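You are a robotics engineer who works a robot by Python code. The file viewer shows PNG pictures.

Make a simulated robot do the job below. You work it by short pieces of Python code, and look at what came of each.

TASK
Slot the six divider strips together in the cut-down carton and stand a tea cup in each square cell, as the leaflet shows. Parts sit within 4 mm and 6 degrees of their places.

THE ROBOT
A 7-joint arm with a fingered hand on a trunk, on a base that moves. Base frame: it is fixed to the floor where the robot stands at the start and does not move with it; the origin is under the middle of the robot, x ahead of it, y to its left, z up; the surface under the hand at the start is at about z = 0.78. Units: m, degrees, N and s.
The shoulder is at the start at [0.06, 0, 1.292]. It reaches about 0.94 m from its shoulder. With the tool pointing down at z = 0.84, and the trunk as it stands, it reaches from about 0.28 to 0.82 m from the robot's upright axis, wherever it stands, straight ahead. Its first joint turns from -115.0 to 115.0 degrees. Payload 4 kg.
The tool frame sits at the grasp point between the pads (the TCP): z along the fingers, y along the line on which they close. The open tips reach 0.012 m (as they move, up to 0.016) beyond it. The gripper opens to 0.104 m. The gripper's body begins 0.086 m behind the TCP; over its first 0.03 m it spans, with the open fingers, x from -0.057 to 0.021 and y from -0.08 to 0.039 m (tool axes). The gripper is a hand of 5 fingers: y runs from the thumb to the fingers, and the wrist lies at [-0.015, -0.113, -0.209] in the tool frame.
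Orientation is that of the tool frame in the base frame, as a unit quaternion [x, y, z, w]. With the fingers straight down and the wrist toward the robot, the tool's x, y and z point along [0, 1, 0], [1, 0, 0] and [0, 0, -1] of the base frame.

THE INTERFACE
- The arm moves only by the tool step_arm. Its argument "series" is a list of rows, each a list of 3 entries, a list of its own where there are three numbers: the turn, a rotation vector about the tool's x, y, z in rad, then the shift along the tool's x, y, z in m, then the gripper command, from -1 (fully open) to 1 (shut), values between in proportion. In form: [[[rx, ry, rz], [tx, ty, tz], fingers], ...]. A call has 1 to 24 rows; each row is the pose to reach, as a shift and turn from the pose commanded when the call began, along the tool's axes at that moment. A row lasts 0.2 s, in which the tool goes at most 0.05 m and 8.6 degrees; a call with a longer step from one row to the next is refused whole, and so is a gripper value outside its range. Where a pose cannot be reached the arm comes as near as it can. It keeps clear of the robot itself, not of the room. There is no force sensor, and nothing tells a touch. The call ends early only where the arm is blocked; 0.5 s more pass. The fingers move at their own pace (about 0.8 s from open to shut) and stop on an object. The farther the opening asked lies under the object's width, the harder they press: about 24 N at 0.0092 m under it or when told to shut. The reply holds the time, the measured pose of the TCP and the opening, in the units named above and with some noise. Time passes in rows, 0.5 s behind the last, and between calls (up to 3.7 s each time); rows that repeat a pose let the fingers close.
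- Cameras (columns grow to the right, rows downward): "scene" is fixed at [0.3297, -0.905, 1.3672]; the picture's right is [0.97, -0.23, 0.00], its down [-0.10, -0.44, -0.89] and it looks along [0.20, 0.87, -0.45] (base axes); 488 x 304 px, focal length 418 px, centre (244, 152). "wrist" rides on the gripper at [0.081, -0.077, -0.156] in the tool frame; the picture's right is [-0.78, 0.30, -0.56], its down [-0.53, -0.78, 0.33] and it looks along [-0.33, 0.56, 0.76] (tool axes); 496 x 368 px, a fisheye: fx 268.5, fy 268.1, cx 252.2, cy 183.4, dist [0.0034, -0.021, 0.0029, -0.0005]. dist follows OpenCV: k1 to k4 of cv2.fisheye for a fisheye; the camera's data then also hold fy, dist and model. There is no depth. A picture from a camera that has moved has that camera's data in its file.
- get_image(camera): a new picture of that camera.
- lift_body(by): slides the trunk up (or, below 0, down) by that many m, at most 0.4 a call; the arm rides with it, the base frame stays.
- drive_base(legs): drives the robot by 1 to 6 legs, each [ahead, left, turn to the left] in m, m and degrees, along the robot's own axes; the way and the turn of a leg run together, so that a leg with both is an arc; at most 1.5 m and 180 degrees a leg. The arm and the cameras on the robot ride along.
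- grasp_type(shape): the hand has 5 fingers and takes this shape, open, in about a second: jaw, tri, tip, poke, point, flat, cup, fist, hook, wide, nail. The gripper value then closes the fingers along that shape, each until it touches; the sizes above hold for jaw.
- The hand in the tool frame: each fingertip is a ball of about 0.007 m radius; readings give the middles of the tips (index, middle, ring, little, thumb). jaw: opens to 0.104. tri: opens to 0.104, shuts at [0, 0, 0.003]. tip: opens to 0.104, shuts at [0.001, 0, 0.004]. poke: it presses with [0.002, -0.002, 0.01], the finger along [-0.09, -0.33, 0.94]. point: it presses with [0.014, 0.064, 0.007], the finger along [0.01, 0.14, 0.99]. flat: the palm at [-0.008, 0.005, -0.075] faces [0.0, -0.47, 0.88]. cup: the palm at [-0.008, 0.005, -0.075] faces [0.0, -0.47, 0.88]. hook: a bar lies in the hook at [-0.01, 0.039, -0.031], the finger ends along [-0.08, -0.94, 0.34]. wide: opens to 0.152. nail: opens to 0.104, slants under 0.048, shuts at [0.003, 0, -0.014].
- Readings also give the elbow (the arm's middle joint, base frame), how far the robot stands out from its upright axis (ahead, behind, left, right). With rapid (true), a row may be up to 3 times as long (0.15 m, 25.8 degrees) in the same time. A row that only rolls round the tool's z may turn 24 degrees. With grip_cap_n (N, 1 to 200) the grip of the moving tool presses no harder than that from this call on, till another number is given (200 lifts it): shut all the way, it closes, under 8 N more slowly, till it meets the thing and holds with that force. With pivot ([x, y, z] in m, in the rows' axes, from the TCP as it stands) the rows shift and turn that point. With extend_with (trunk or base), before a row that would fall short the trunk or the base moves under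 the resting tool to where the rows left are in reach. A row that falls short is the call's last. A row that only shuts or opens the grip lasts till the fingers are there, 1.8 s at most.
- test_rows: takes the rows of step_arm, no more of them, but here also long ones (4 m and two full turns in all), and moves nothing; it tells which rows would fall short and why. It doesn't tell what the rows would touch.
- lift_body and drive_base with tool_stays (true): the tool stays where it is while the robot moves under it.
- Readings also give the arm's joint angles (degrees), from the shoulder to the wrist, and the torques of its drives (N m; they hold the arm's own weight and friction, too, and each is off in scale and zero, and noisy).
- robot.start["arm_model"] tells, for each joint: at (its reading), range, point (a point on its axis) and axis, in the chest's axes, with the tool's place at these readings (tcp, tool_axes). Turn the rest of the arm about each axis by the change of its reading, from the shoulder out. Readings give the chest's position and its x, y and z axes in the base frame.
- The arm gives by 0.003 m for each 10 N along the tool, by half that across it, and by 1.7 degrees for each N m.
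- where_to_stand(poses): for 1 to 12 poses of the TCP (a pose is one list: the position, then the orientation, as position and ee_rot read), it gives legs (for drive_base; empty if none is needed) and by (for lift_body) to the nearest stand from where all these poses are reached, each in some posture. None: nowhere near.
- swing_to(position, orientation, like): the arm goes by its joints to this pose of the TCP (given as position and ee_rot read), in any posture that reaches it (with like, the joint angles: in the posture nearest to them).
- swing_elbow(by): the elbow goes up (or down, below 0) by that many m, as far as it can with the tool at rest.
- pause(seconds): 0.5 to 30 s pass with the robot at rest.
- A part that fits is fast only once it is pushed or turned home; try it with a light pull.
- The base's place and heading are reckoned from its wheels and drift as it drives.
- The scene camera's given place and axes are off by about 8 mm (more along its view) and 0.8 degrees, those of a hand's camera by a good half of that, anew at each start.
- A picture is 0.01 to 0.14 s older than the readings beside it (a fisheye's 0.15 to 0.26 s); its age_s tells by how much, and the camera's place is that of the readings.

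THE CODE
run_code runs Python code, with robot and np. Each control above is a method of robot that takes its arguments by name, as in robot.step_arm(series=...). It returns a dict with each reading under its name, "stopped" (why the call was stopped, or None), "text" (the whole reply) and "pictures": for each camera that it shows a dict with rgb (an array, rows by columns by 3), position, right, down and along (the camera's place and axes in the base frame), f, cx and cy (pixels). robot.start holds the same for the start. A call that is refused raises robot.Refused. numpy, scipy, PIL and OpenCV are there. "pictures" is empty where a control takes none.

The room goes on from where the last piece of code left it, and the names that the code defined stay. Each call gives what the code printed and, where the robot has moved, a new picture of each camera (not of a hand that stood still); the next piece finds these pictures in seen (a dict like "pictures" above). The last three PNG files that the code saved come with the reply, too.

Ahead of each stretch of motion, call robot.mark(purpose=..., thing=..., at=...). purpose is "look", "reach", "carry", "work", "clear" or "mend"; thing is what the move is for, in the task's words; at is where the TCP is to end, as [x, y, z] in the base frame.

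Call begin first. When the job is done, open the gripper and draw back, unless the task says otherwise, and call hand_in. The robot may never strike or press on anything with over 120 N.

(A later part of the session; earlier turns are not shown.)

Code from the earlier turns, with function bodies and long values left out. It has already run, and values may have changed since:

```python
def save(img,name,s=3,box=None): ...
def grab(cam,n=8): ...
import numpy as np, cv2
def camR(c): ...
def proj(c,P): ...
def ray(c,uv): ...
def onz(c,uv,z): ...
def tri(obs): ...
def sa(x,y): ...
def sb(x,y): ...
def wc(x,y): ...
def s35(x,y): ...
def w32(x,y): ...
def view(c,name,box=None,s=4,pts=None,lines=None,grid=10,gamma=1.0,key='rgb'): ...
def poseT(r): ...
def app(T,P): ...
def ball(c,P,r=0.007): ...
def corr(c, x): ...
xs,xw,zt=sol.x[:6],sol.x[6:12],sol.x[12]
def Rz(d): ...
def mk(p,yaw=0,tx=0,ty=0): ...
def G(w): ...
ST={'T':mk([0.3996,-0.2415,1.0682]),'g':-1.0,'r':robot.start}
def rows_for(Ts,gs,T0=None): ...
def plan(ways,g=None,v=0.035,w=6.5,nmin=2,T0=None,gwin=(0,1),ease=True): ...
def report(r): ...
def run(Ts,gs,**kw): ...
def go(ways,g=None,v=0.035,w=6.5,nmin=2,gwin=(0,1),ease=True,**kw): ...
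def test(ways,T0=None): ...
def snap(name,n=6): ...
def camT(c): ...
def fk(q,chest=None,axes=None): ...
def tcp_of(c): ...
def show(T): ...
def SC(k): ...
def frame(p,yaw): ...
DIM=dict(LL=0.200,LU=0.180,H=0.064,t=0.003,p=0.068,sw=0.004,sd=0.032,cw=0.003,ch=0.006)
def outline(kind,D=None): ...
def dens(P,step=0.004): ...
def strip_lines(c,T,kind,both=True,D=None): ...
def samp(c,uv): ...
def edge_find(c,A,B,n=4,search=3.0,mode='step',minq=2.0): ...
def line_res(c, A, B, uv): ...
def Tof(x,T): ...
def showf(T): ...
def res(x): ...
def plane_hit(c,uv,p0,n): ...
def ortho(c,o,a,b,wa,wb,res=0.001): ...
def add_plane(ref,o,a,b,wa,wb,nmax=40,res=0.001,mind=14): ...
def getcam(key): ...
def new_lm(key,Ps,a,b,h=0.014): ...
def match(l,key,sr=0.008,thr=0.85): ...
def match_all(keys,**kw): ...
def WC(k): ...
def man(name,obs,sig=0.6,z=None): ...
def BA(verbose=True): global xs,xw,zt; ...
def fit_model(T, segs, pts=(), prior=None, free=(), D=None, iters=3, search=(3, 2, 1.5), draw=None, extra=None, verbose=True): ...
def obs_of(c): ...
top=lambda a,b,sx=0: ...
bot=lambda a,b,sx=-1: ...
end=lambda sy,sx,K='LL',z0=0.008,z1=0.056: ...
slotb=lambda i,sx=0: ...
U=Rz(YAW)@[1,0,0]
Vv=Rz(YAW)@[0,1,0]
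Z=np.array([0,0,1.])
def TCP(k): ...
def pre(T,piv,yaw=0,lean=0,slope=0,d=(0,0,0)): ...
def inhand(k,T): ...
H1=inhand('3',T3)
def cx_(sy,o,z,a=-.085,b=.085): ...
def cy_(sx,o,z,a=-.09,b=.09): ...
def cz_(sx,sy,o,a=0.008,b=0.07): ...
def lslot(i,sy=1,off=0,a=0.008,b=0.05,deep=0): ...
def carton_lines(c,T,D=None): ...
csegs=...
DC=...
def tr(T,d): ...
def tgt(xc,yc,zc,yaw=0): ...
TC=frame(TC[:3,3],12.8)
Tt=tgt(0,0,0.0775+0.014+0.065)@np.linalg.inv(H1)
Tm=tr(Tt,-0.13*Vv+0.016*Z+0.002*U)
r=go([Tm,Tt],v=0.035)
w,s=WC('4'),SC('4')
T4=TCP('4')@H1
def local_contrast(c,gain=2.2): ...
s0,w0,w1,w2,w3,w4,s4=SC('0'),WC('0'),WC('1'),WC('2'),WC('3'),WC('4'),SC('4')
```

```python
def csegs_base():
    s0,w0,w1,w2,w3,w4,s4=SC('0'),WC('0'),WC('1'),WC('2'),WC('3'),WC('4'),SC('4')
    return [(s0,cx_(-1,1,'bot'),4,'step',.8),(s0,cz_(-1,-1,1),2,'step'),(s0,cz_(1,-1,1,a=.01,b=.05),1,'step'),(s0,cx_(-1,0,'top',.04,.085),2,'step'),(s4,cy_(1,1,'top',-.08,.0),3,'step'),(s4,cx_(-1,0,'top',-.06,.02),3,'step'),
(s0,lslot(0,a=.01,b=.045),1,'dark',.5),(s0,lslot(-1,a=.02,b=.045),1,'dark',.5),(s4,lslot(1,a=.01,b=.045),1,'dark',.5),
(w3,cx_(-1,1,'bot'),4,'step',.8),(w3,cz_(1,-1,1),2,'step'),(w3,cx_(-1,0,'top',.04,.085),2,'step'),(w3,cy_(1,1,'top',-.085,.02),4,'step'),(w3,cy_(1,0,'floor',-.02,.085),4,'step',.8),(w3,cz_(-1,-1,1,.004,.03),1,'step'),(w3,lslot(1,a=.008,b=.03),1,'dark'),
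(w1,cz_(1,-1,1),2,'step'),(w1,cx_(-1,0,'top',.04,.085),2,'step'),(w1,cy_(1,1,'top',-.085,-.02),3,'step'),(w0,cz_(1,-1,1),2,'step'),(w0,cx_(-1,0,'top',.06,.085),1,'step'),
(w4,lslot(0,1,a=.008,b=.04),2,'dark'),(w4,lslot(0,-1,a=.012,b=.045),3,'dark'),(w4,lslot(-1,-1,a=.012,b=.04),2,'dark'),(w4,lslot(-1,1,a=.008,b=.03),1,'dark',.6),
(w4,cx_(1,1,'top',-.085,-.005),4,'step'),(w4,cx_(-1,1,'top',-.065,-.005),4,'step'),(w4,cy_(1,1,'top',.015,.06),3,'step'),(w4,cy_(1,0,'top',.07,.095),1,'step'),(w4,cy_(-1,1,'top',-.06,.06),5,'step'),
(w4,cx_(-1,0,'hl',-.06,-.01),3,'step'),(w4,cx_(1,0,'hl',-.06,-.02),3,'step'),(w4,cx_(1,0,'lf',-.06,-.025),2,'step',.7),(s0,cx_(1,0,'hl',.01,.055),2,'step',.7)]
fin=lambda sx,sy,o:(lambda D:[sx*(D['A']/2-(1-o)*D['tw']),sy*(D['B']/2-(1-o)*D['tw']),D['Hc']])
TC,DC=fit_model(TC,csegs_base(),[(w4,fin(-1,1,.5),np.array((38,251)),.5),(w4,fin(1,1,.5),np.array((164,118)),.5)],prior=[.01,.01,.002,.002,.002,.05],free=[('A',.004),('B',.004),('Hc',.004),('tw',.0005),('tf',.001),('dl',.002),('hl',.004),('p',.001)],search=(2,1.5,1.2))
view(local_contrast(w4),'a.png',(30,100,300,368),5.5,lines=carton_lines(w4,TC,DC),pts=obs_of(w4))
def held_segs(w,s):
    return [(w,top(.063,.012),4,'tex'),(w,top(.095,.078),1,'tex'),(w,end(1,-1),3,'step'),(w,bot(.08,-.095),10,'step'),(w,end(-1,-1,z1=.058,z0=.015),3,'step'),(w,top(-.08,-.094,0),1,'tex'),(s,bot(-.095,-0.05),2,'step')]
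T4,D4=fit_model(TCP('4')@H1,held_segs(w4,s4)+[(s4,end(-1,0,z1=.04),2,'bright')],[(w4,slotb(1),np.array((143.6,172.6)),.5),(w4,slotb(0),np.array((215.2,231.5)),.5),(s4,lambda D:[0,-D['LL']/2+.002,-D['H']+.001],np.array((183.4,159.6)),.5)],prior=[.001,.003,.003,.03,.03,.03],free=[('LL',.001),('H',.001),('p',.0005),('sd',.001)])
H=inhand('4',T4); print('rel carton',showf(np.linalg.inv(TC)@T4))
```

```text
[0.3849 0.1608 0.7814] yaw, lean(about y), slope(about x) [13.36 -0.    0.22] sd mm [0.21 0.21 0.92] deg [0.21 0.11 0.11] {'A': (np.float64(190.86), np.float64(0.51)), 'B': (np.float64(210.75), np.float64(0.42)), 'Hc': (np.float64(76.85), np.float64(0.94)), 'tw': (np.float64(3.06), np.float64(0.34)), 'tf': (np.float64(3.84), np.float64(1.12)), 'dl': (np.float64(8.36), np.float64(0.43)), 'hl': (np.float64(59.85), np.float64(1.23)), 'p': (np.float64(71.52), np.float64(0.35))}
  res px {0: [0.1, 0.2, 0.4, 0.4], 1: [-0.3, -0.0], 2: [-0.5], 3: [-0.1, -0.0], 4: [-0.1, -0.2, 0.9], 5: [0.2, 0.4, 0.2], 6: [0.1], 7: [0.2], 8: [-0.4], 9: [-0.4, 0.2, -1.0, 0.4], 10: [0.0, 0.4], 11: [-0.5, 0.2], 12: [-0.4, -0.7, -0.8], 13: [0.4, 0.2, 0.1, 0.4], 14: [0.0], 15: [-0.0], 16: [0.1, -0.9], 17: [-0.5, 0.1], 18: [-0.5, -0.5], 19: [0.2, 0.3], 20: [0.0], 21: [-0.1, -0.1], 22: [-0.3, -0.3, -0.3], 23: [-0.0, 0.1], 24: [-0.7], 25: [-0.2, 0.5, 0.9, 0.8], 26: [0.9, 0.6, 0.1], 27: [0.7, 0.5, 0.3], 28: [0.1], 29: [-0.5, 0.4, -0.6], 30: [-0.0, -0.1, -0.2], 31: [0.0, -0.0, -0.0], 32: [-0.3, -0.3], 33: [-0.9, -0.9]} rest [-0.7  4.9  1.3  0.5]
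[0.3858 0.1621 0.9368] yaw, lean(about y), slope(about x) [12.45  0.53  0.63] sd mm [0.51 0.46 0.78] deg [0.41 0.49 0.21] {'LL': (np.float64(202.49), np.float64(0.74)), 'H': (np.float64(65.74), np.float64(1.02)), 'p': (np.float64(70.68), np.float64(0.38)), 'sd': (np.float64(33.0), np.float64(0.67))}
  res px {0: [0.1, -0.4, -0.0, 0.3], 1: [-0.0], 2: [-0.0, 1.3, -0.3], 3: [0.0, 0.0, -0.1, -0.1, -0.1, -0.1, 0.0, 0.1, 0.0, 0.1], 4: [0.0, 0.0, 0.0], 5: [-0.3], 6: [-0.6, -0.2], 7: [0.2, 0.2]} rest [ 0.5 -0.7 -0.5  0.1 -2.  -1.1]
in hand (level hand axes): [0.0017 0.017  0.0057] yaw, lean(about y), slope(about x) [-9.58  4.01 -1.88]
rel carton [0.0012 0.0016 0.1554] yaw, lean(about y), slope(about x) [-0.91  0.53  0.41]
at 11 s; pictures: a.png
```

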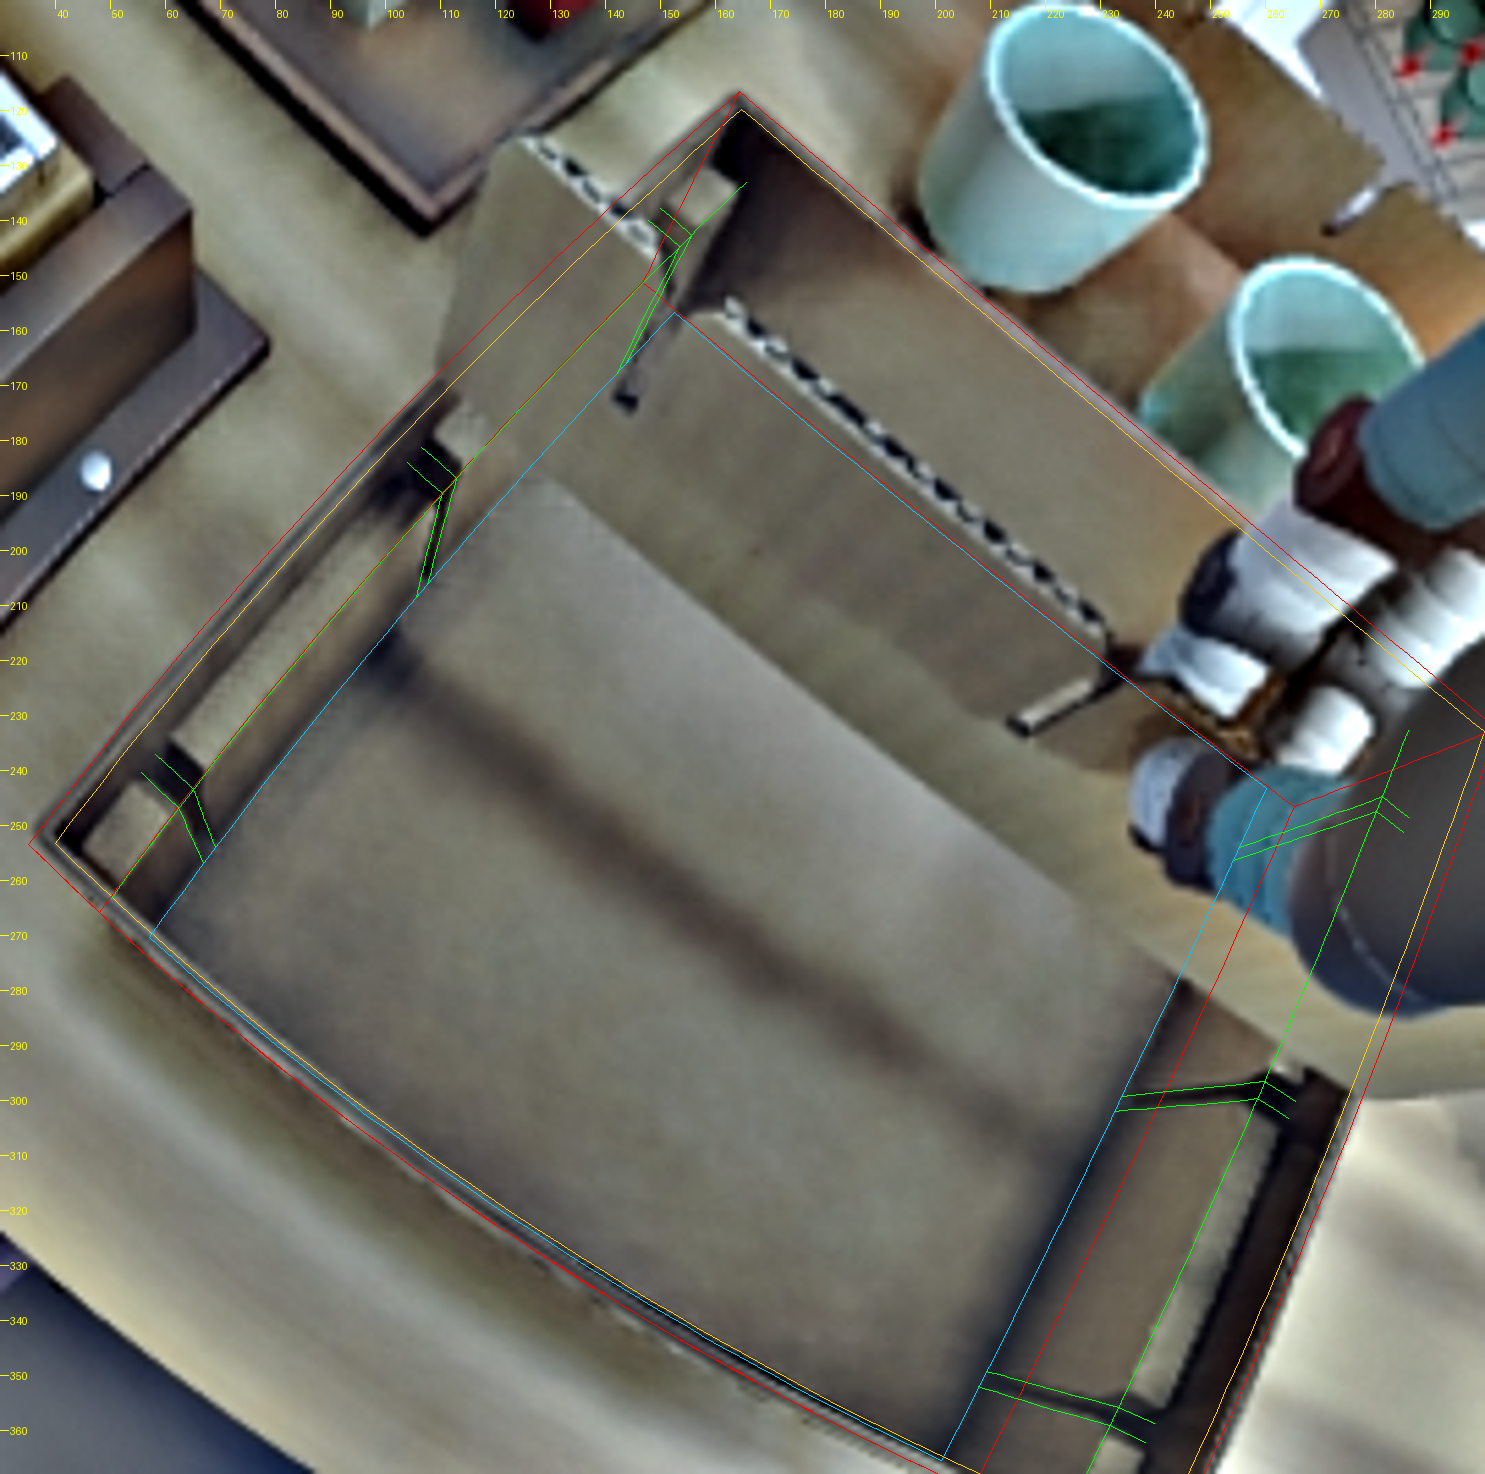

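```python
DIM.update(fw=0.010)
fun=lambda i,sy,e,deep:(lambda D:[i*D['p']+e*D['fw']/2,sy*(D['B']/2-D['tw']-D['dl']*(1-deep)),D['hl']])
a8=lambda x,y:np.array((30+x/8,100+y/8)); b11=lambda x,y:np.array((180+x/11,250+y/11))
def cpts_base():
    w4=WC('4'); s0=SC('0')
    return [(w4,fin(-1,1,0),a8(80,1210),.6),(w4,fin(1,1,0),a8(1075,158),.6),(w4,fun(-1,1,1,1),a8(248,1073),.5),(w4,fun(-1,1,1,0),a8(298,1120),.5),(w4,fun(-1,1,-1,1),a8(203,1135),.6),(w4,fun(-1,1,-1,0),a8(249,1185),.5),
    (w4,fun(0,1,1,1),a8(630,630),.5),(w4,fun(0,1,1,0),a8(673,670),.5),(w4,fun(1,1,1,1),a8(968,292),.6),(w4,fun(1,1,1,0),a8(1013,333),.6),
    (w4,fun(0,-1,1,0),b11(888,485),.6),(w4,fun(0,-1,-1,0),b11(848,572),.6),(w4,fun(0,-1,-1,1),b11(910,605),.6),(w4,fun(-1,-1,1,0),b11(608,1125),.5),(w4,fun(-1,-1,1,1),b11(685,1168),.5),(w4,fun(-1,-1,-1,0),b11(562,1220),.5),(w4,fun(-1,-1,-1,1),b11(640,1255),.5),
    (WC('3'),fin(1,-1,0),np.array((680/6.5,346/6.5)),.6),(WC('1'),fin(1,-1,0),np.array(w32(320,106)),.8),(WC('0'),fin(1,-1,0),np.array(wc(240,628)),.8),(SC('4'),fin(1,-1,0),np.array((120+1160/12,90+797/12)),.7),(SC('4'),fin(1,1,0),np.array((120+832/12,90+483/12)),.7)]
def csegs_base():
    s0,w0,w1,w2,w3,w4,s4=SC('0'),WC('0'),WC('1'),WC('2'),WC('3'),WC('4'),SC('4')
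    return [(s0,cz_(-1,-1,1),2,'step',.6),(s0,cz_(1,-1,1,a=.01,b=.05),1,'step',.6),(s0,cx_(-1,1,'bot'),3,'step',1),
(s0,lslot(0,a=.01,b=.045),1,'dark',.5),(s0,lslot(-1,a=.02,b=.045),1,'dark',.5),(s4,lslot(1,a=.01,b=.045),1,'dark',.5),
(w3,cz_(1,-1,1),2,'step',.6),(w3,cz_(-1,-1,1,.004,.03),1,'step',.6),(w3,lslot(1,a=.008,b=.03),1,'dark'),(w3,cx_(-1,1,'bot'),3,'step',1),
(w4,lslot(0,1,a=.008,b=.04),2,'dark'),(w4,lslot(0,-1,a=.012,b=.045),3,'dark'),(w4,lslot(-1,-1,a=.012,b=.04),2,'dark'),
(w4,cx_(-1,0,'hl',-.06,-.01),3,'step'),(w4,cx_(1,0,'hl',-.06,-.02),3,'step'),(w4,cx_(1,0,'lf',-.06,-.025),2,'step',.7),(s0,cx_(1,0,'hl',.01,.055),2,'step',.7)]
TC,DC=fit_model(frame(TC[:3,3],13),csegs_base(),cpts_base(),prior=[.01,.01,.002,.001,.001,.05],free=[('A',.004),('B',.004),('Hc',.004),('tw',.0003),('tf',.001),('dl',.002),('hl',.004),('p',.001),('fw',.002)],search=(2,1.5,1.2))
print('rel carton',showf(np.linalg.inv(TC)@T4))
view(local_contrast(w4),'a.png',(30,100,340,368),5.2,lines=carton_lines(w4,TC,DC)+strip_lines(w4,T4,'L',D=D4),pts=obs_of(w4))
```

```text
[0.3852 0.1609 0.7809] yaw, lean(about y), slope(about x) [13.34  0.02  0.  ] sd mm [0.25 0.16 1.14] deg [0.06 0.06 0.07] {'A': (np.float64(190.65), np.float64(0.99)), 'B': (np.float64(211.34), np.float64(0.7)), 'Hc': (np.float64(78.21), np.float64(1.33)), 'tw': (np.float64(3.05), np.float64(0.27)), 'tf': (np.float64(3.18), np.float64(1.0)), 'dl': (np.float64(8.5), np.float64(0.29)), 'hl': (np.float64(60.01), np.float64(1.35)), 'p': (np.float64(70.99), np.float64(0.25)), 'fw': (np.float64(9.69), np.float64(0.38))}
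  res px {0: [-0.5, -0.2], 1: [-0.6], 2: [0.1, 0.3, 0.3], 3: [-0.1], 4: [-0.2], 5: [-0.3], 6: [-0.2, 0.3], 7: [-0.4], 8: [0.0], 9: [-0.6, 0.4, 0.2], 10: [-0.1, -0.1], 11: [-0.1, -0.1, -0.1], 12: [0.7, 0.8], 13: [0.0, -0.1, -0.2], 14: [0.3, 0.3, 0.3], 15: [-0.4, -0.3], 16: [-1.1, -1.1]} rest [-0.3  1.6  0.8 -1.  -0.8 -0.9  0.5  0.2 -2.2 -0.  -0.1  0.5 -0.6  0.7  1.4  1.9  0.3  0.2  0.4 -0.3  0.6  0.1  1.2 -0.4  1.5  0.6 -0.7  0.8 -1.5 -0.8 -0.1
  0.  -0.9 -0.3 -1.  -0.  -0.6  0.8 -0.6  0.7 -0.2  0.1  0.  -1.1]
rel carton [0.0007 0.0011 0.1559] yaw, lean(about y), slope(about x) [-0.89  0.5   0.63]
at 11 s; pictures: a.png
```

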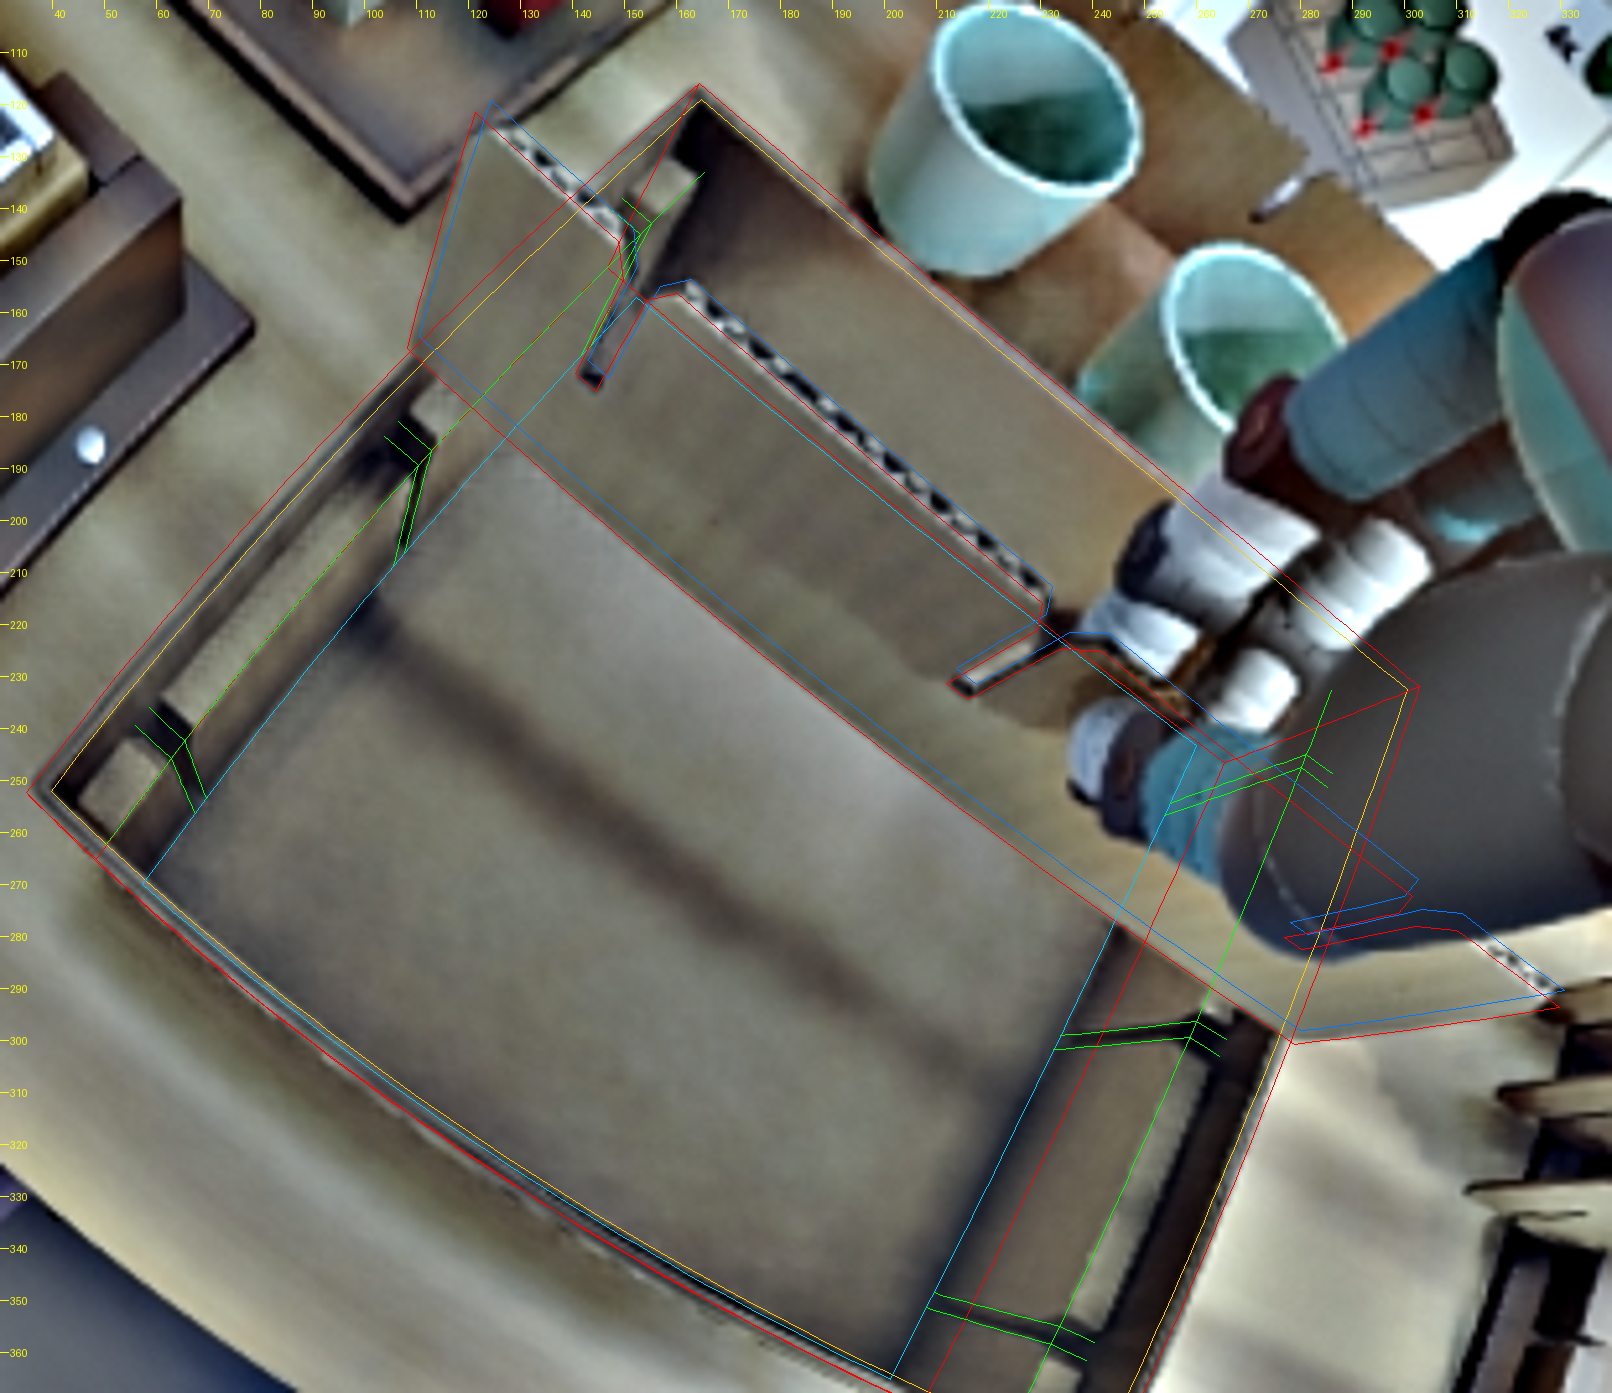

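```python
for k in ('A','B','Hc','tw','tf','dl','hl','fw'): DIM[k]=float(DC[k])
DIM.update(p=0.0708,LL=0.2023,H=0.0655,sd=0.033)
TC=frame(TC[:3,3],13.34); YAW=13.34; U=Rz(YAW)@[1,0,0]; Vv=Rz(YAW)@[0,1,0]
def cmd_for(Tdes,Tnow): return Tdes@np.linalg.inv(Tnow)@ST['T']
Ta=cmd_for(tgt(0,0,0.084+DIM['H']),T4); Tb=cmd_for(tgt(0,0,0.063+DIM['H']),T4)
r=go([Ta,Tb],v=0.008,nmin=5); print(r['fingertips'])
H1=H
w,s=snap('5'); print(show(tcp_of(w)),'|',show(ST['T']))
match_all(['w5']); BA(False)
w,s=WC('5'),SC('5'); T5=TCP('5')@H1; print('rel carton',showf(np.linalg.inv(TC)@T5))
view(local_contrast(w),'a.png',(60,90,340,340),5.5,lines=strip_lines(w,T5,'L')+carton_lines(w,TC)); view(local_contrast(w),'b.png',(60,90,340,340),5.5); view(s,'c.png',(120,100,230,205),12,lines=strip_lines(s,T5,'L'))
```

```text
t 12.1 pos [0.3908, 0.1448, 0.9015] err(base mm) [ 1.1  1.5 -1.4] rot err(tool deg) [-0.07  0.24  0.02] gap 0.0 stopped None
   q [52.6, 108.1, 54.3, 129.2, 11.1, -61.9, -99.9] tau [-1.33, -10.78, 6.21, 4.76, -0.52, 0.18, 0.1] elbow [0.2627, -0.264, 1.1862] chest z 1.2923
[[0.006, 0.0071, 0.0035], [-0.0117, 0.0039, 0.0036], [-0.0269, 0.0024, -0.0008], [-0.0428, 0.0028, -0.0124], [0.0002, -0.0078, 0.0032]]
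[0.3914 0.1442 0.9008] yaw,pitch,roll [22.96 -4.11  1.37] | [0.3897 0.1433 0.9029] yaw,pitch,roll [22.9  -4.04  1.24]
w5 41; 
rel carton [ 0.0007 -0.0007  0.1269] yaw, lean(about y), slope(about x) [0.13 0.09 0.17]
at 12 s; pictures: scene, wrist, a.png, b.png, c.png
```

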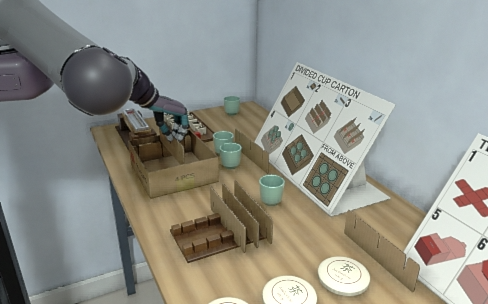

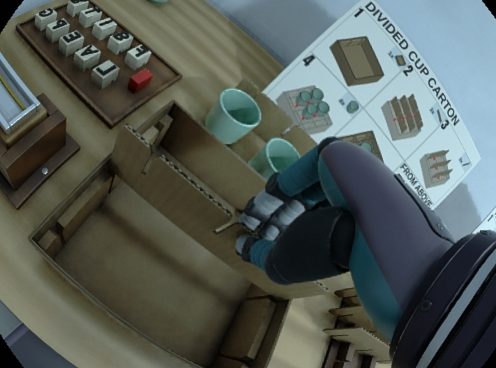

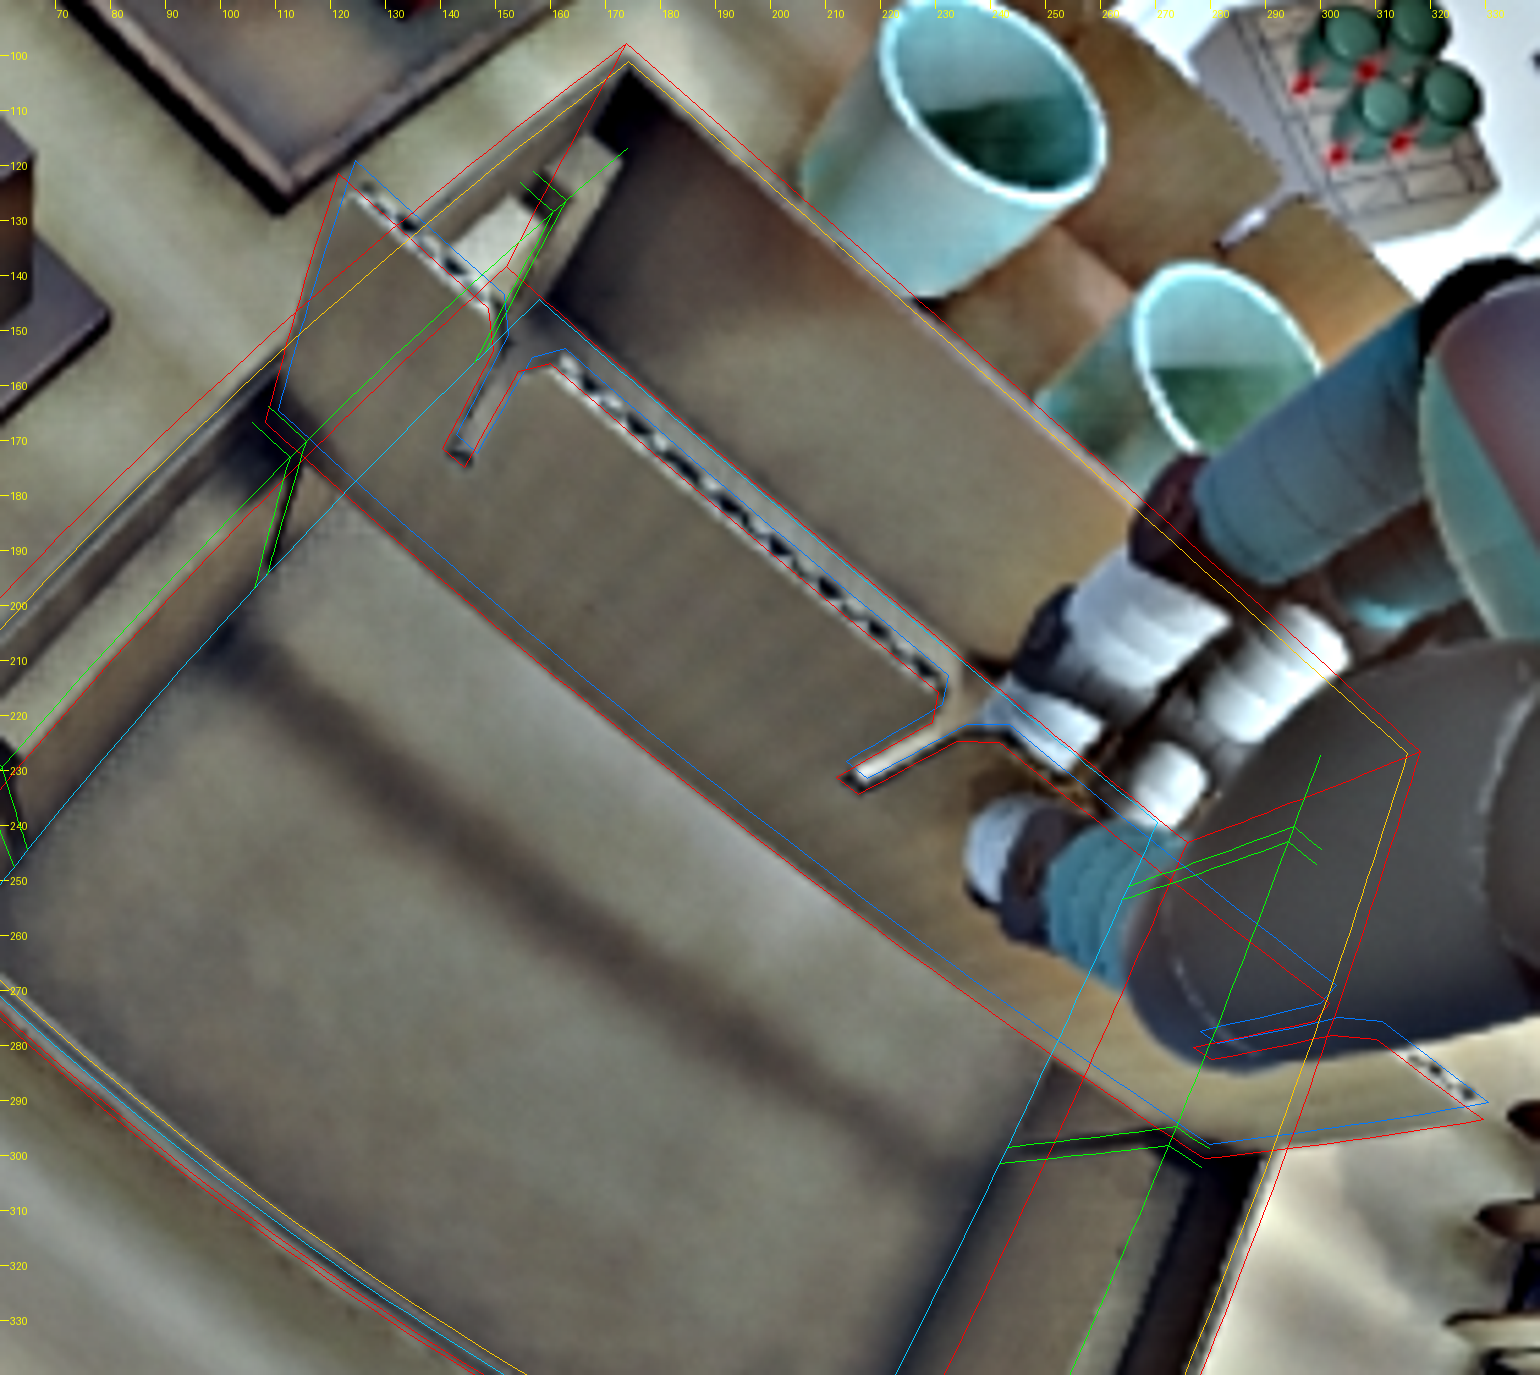

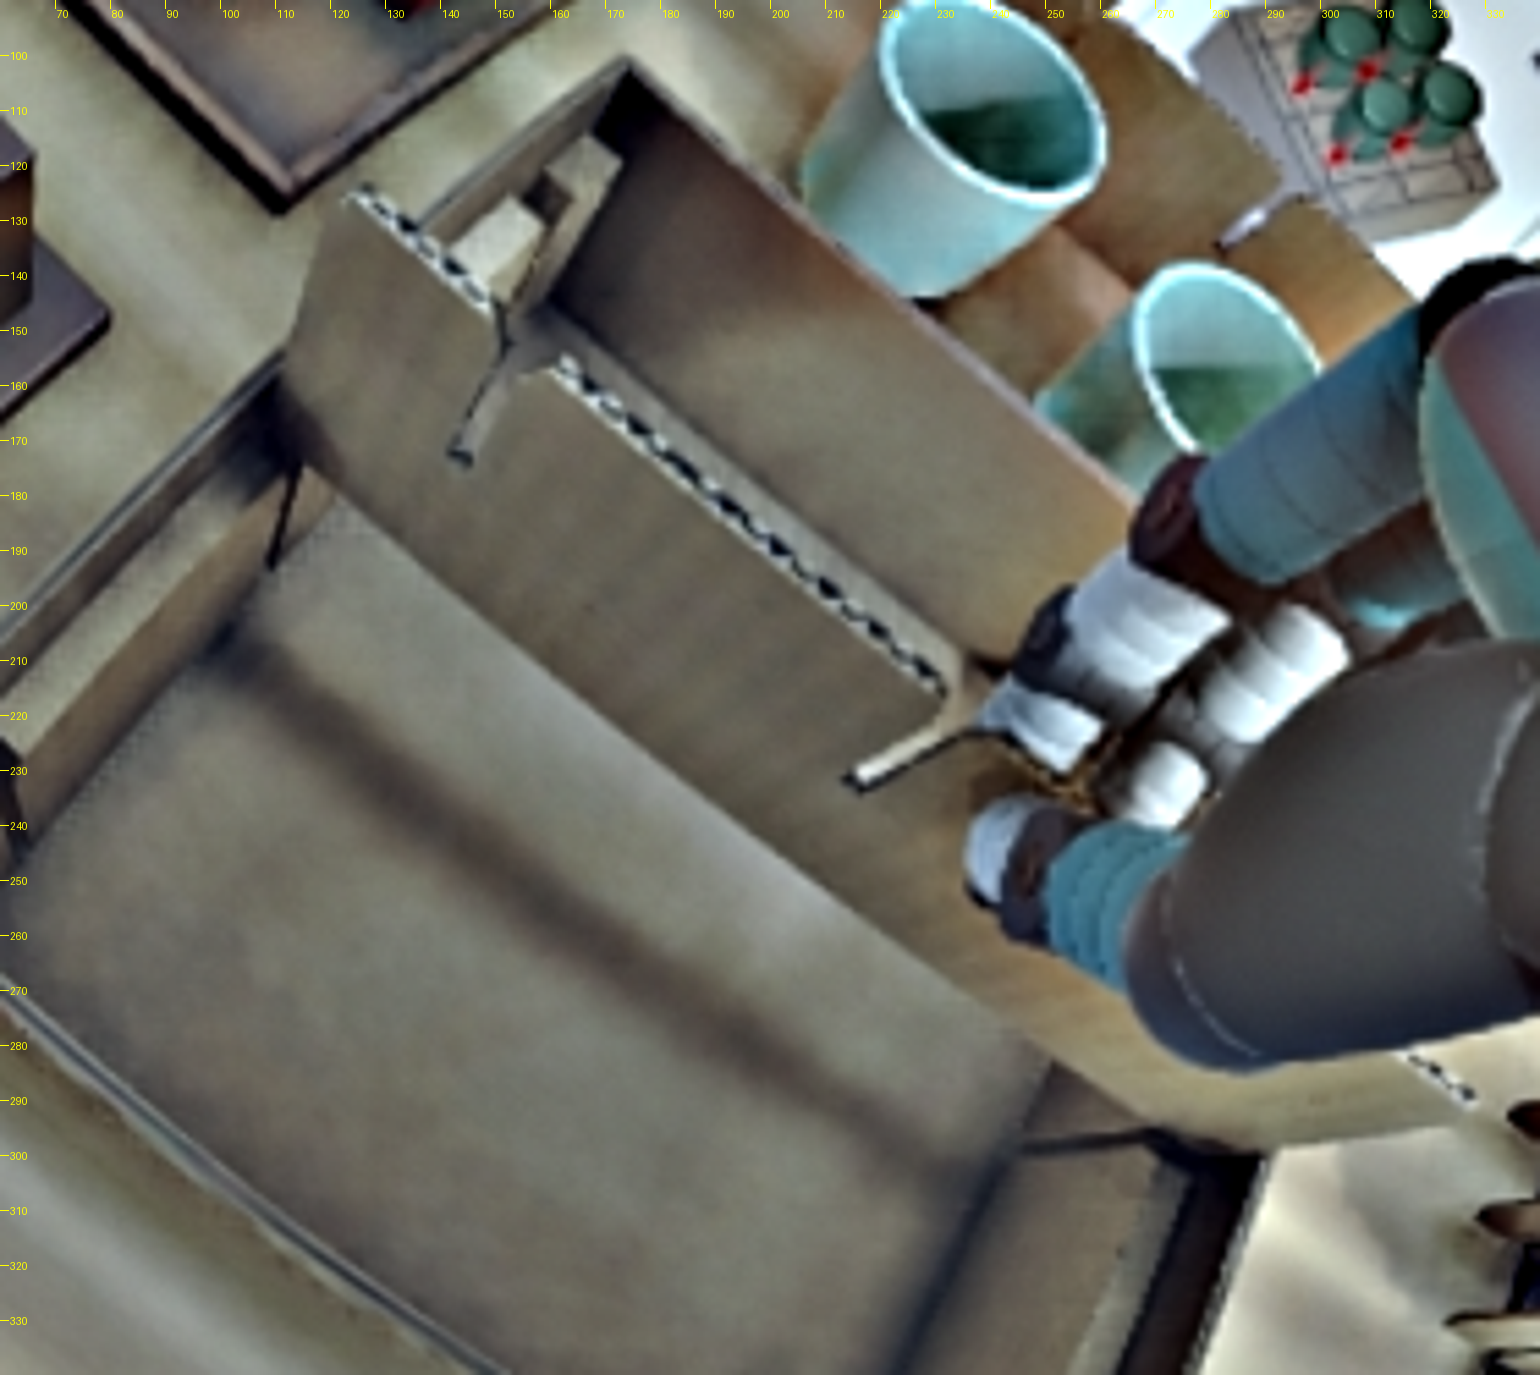

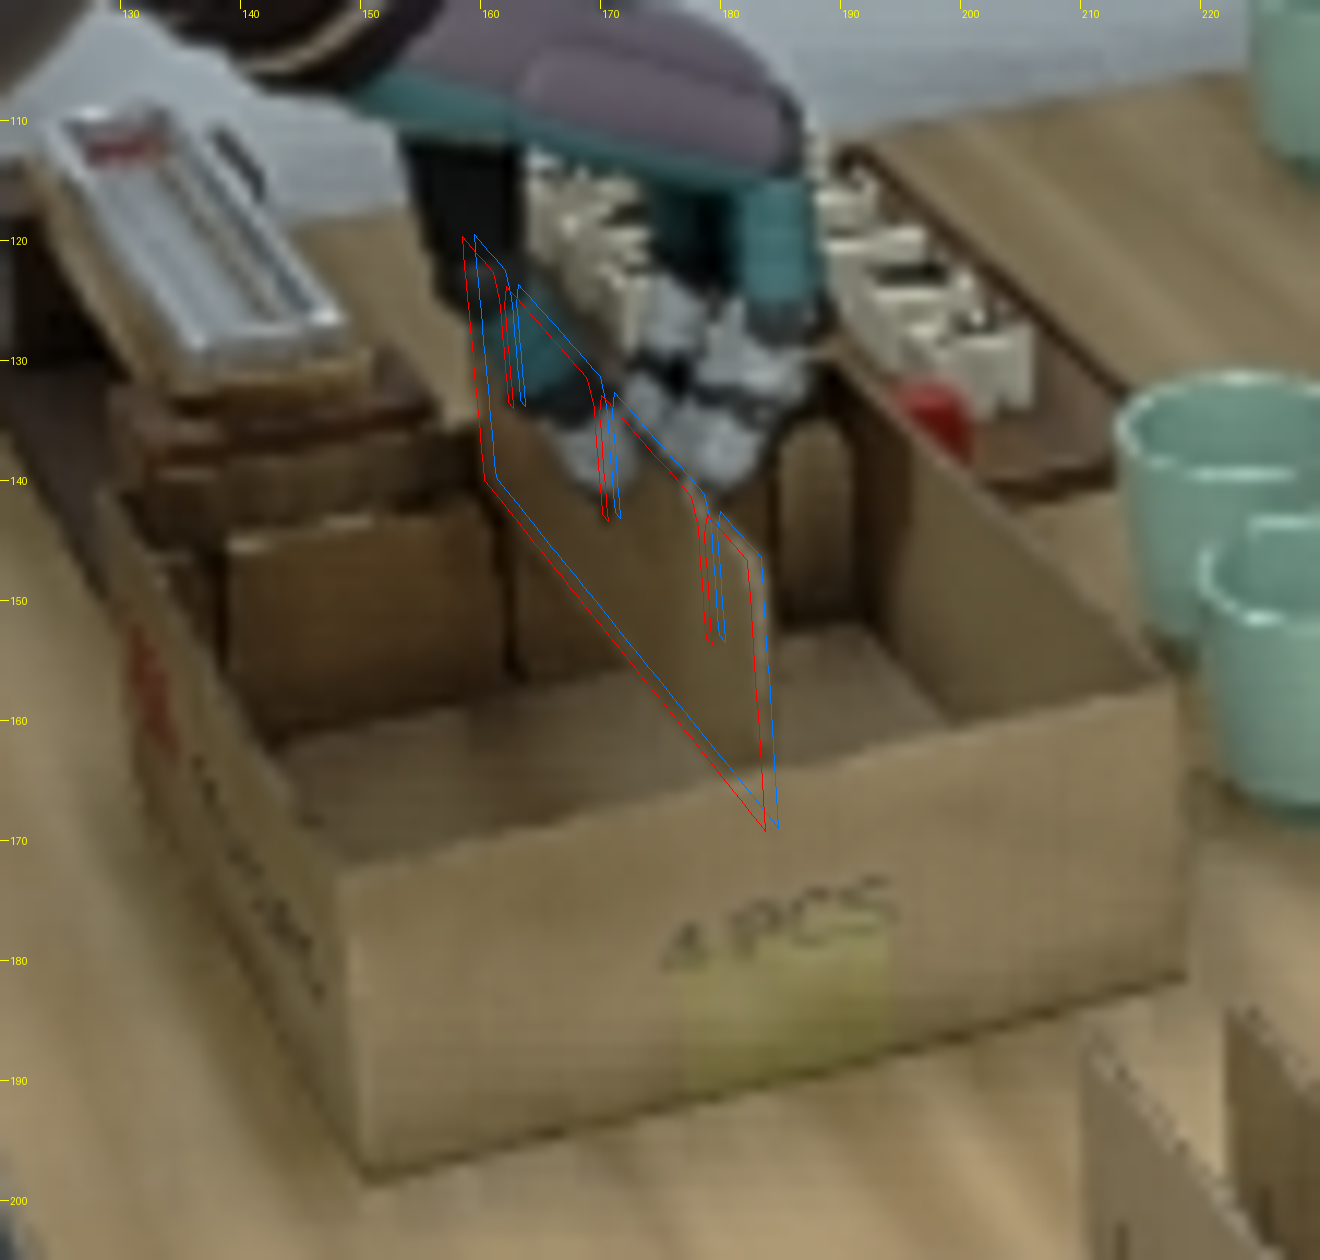

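```python
def look(k,H=None,kind='L',box=(40,40,340,340),sbox=(120,100,230,205),ov=True):
    w,s=snap(k); match_all(['w'+k]); BA(False); w,s=WC(k),SC(k); print('TCP',show(TCP(k)),'| cmd',show(ST['T']))
    L=carton_lines(w,TC); Ls=carton_lines(s,TC)[:1]
    if H is not None:
        T=TCP(k)@H; print('rel carton (if unslipped)',showf(np.linalg.inv(TC)@T)); L=L+strip_lines(w,T,kind); Ls=Ls+strip_lines(s,T,kind)
    z=1560/max(box[2]-box[0],box[3]-box[1])
    view(local_contrast(w),'a.png',box,z,lines=L if ov else None); view(local_contrast(s,1.6),'b.png',sbox,12,lines=Ls if ov else None)
    return w,s
r=go([tr(ST['T'],-0.028*Z-0.0004*U+0.0004*Vv)],v=0.008); print(r['fingertips'])
w,s=look('6',H1)
```

```text
t 13.4 pos [0.3895, 0.1451, 0.8741] err(base mm) [ 0.2  1.5 -0.8] rot err(tool deg) [-0.07  0.24  0.18] gap 0.0 stopped None
   q [50.7, 108.2, 50.4, 126.5, 6.9, -60.0, -95.4] tau [-1.25, -11.76, 5.99, 5.4, -0.52, -0.01, 0.08] elbow [0.2694, -0.2573, 1.18] chest z 1.291
[[0.006, 0.0071, 0.0035], [-0.0101, 0.0044, 0.0038], [-0.0269, 0.0024, -0.0008], [-0.0428, 0.0028, -0.0124], [0.0009, -0.0071, 0.002]]
w6 48; 
TCP [0.3891 0.1447 0.876 ] yaw,pitch,roll [22.95 -4.14  1.32] | cmd [0.3893 0.1436 0.8749] yaw,pitch,roll [22.9  -4.04  1.24]
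rel carton (if unslipped) [-0.0016  0.0002  0.1014] yaw, lean(about y), slope(about x) [0.15 0.14 0.11]
at 13 s; pictures: scene, wrist, a.png, b.png
```

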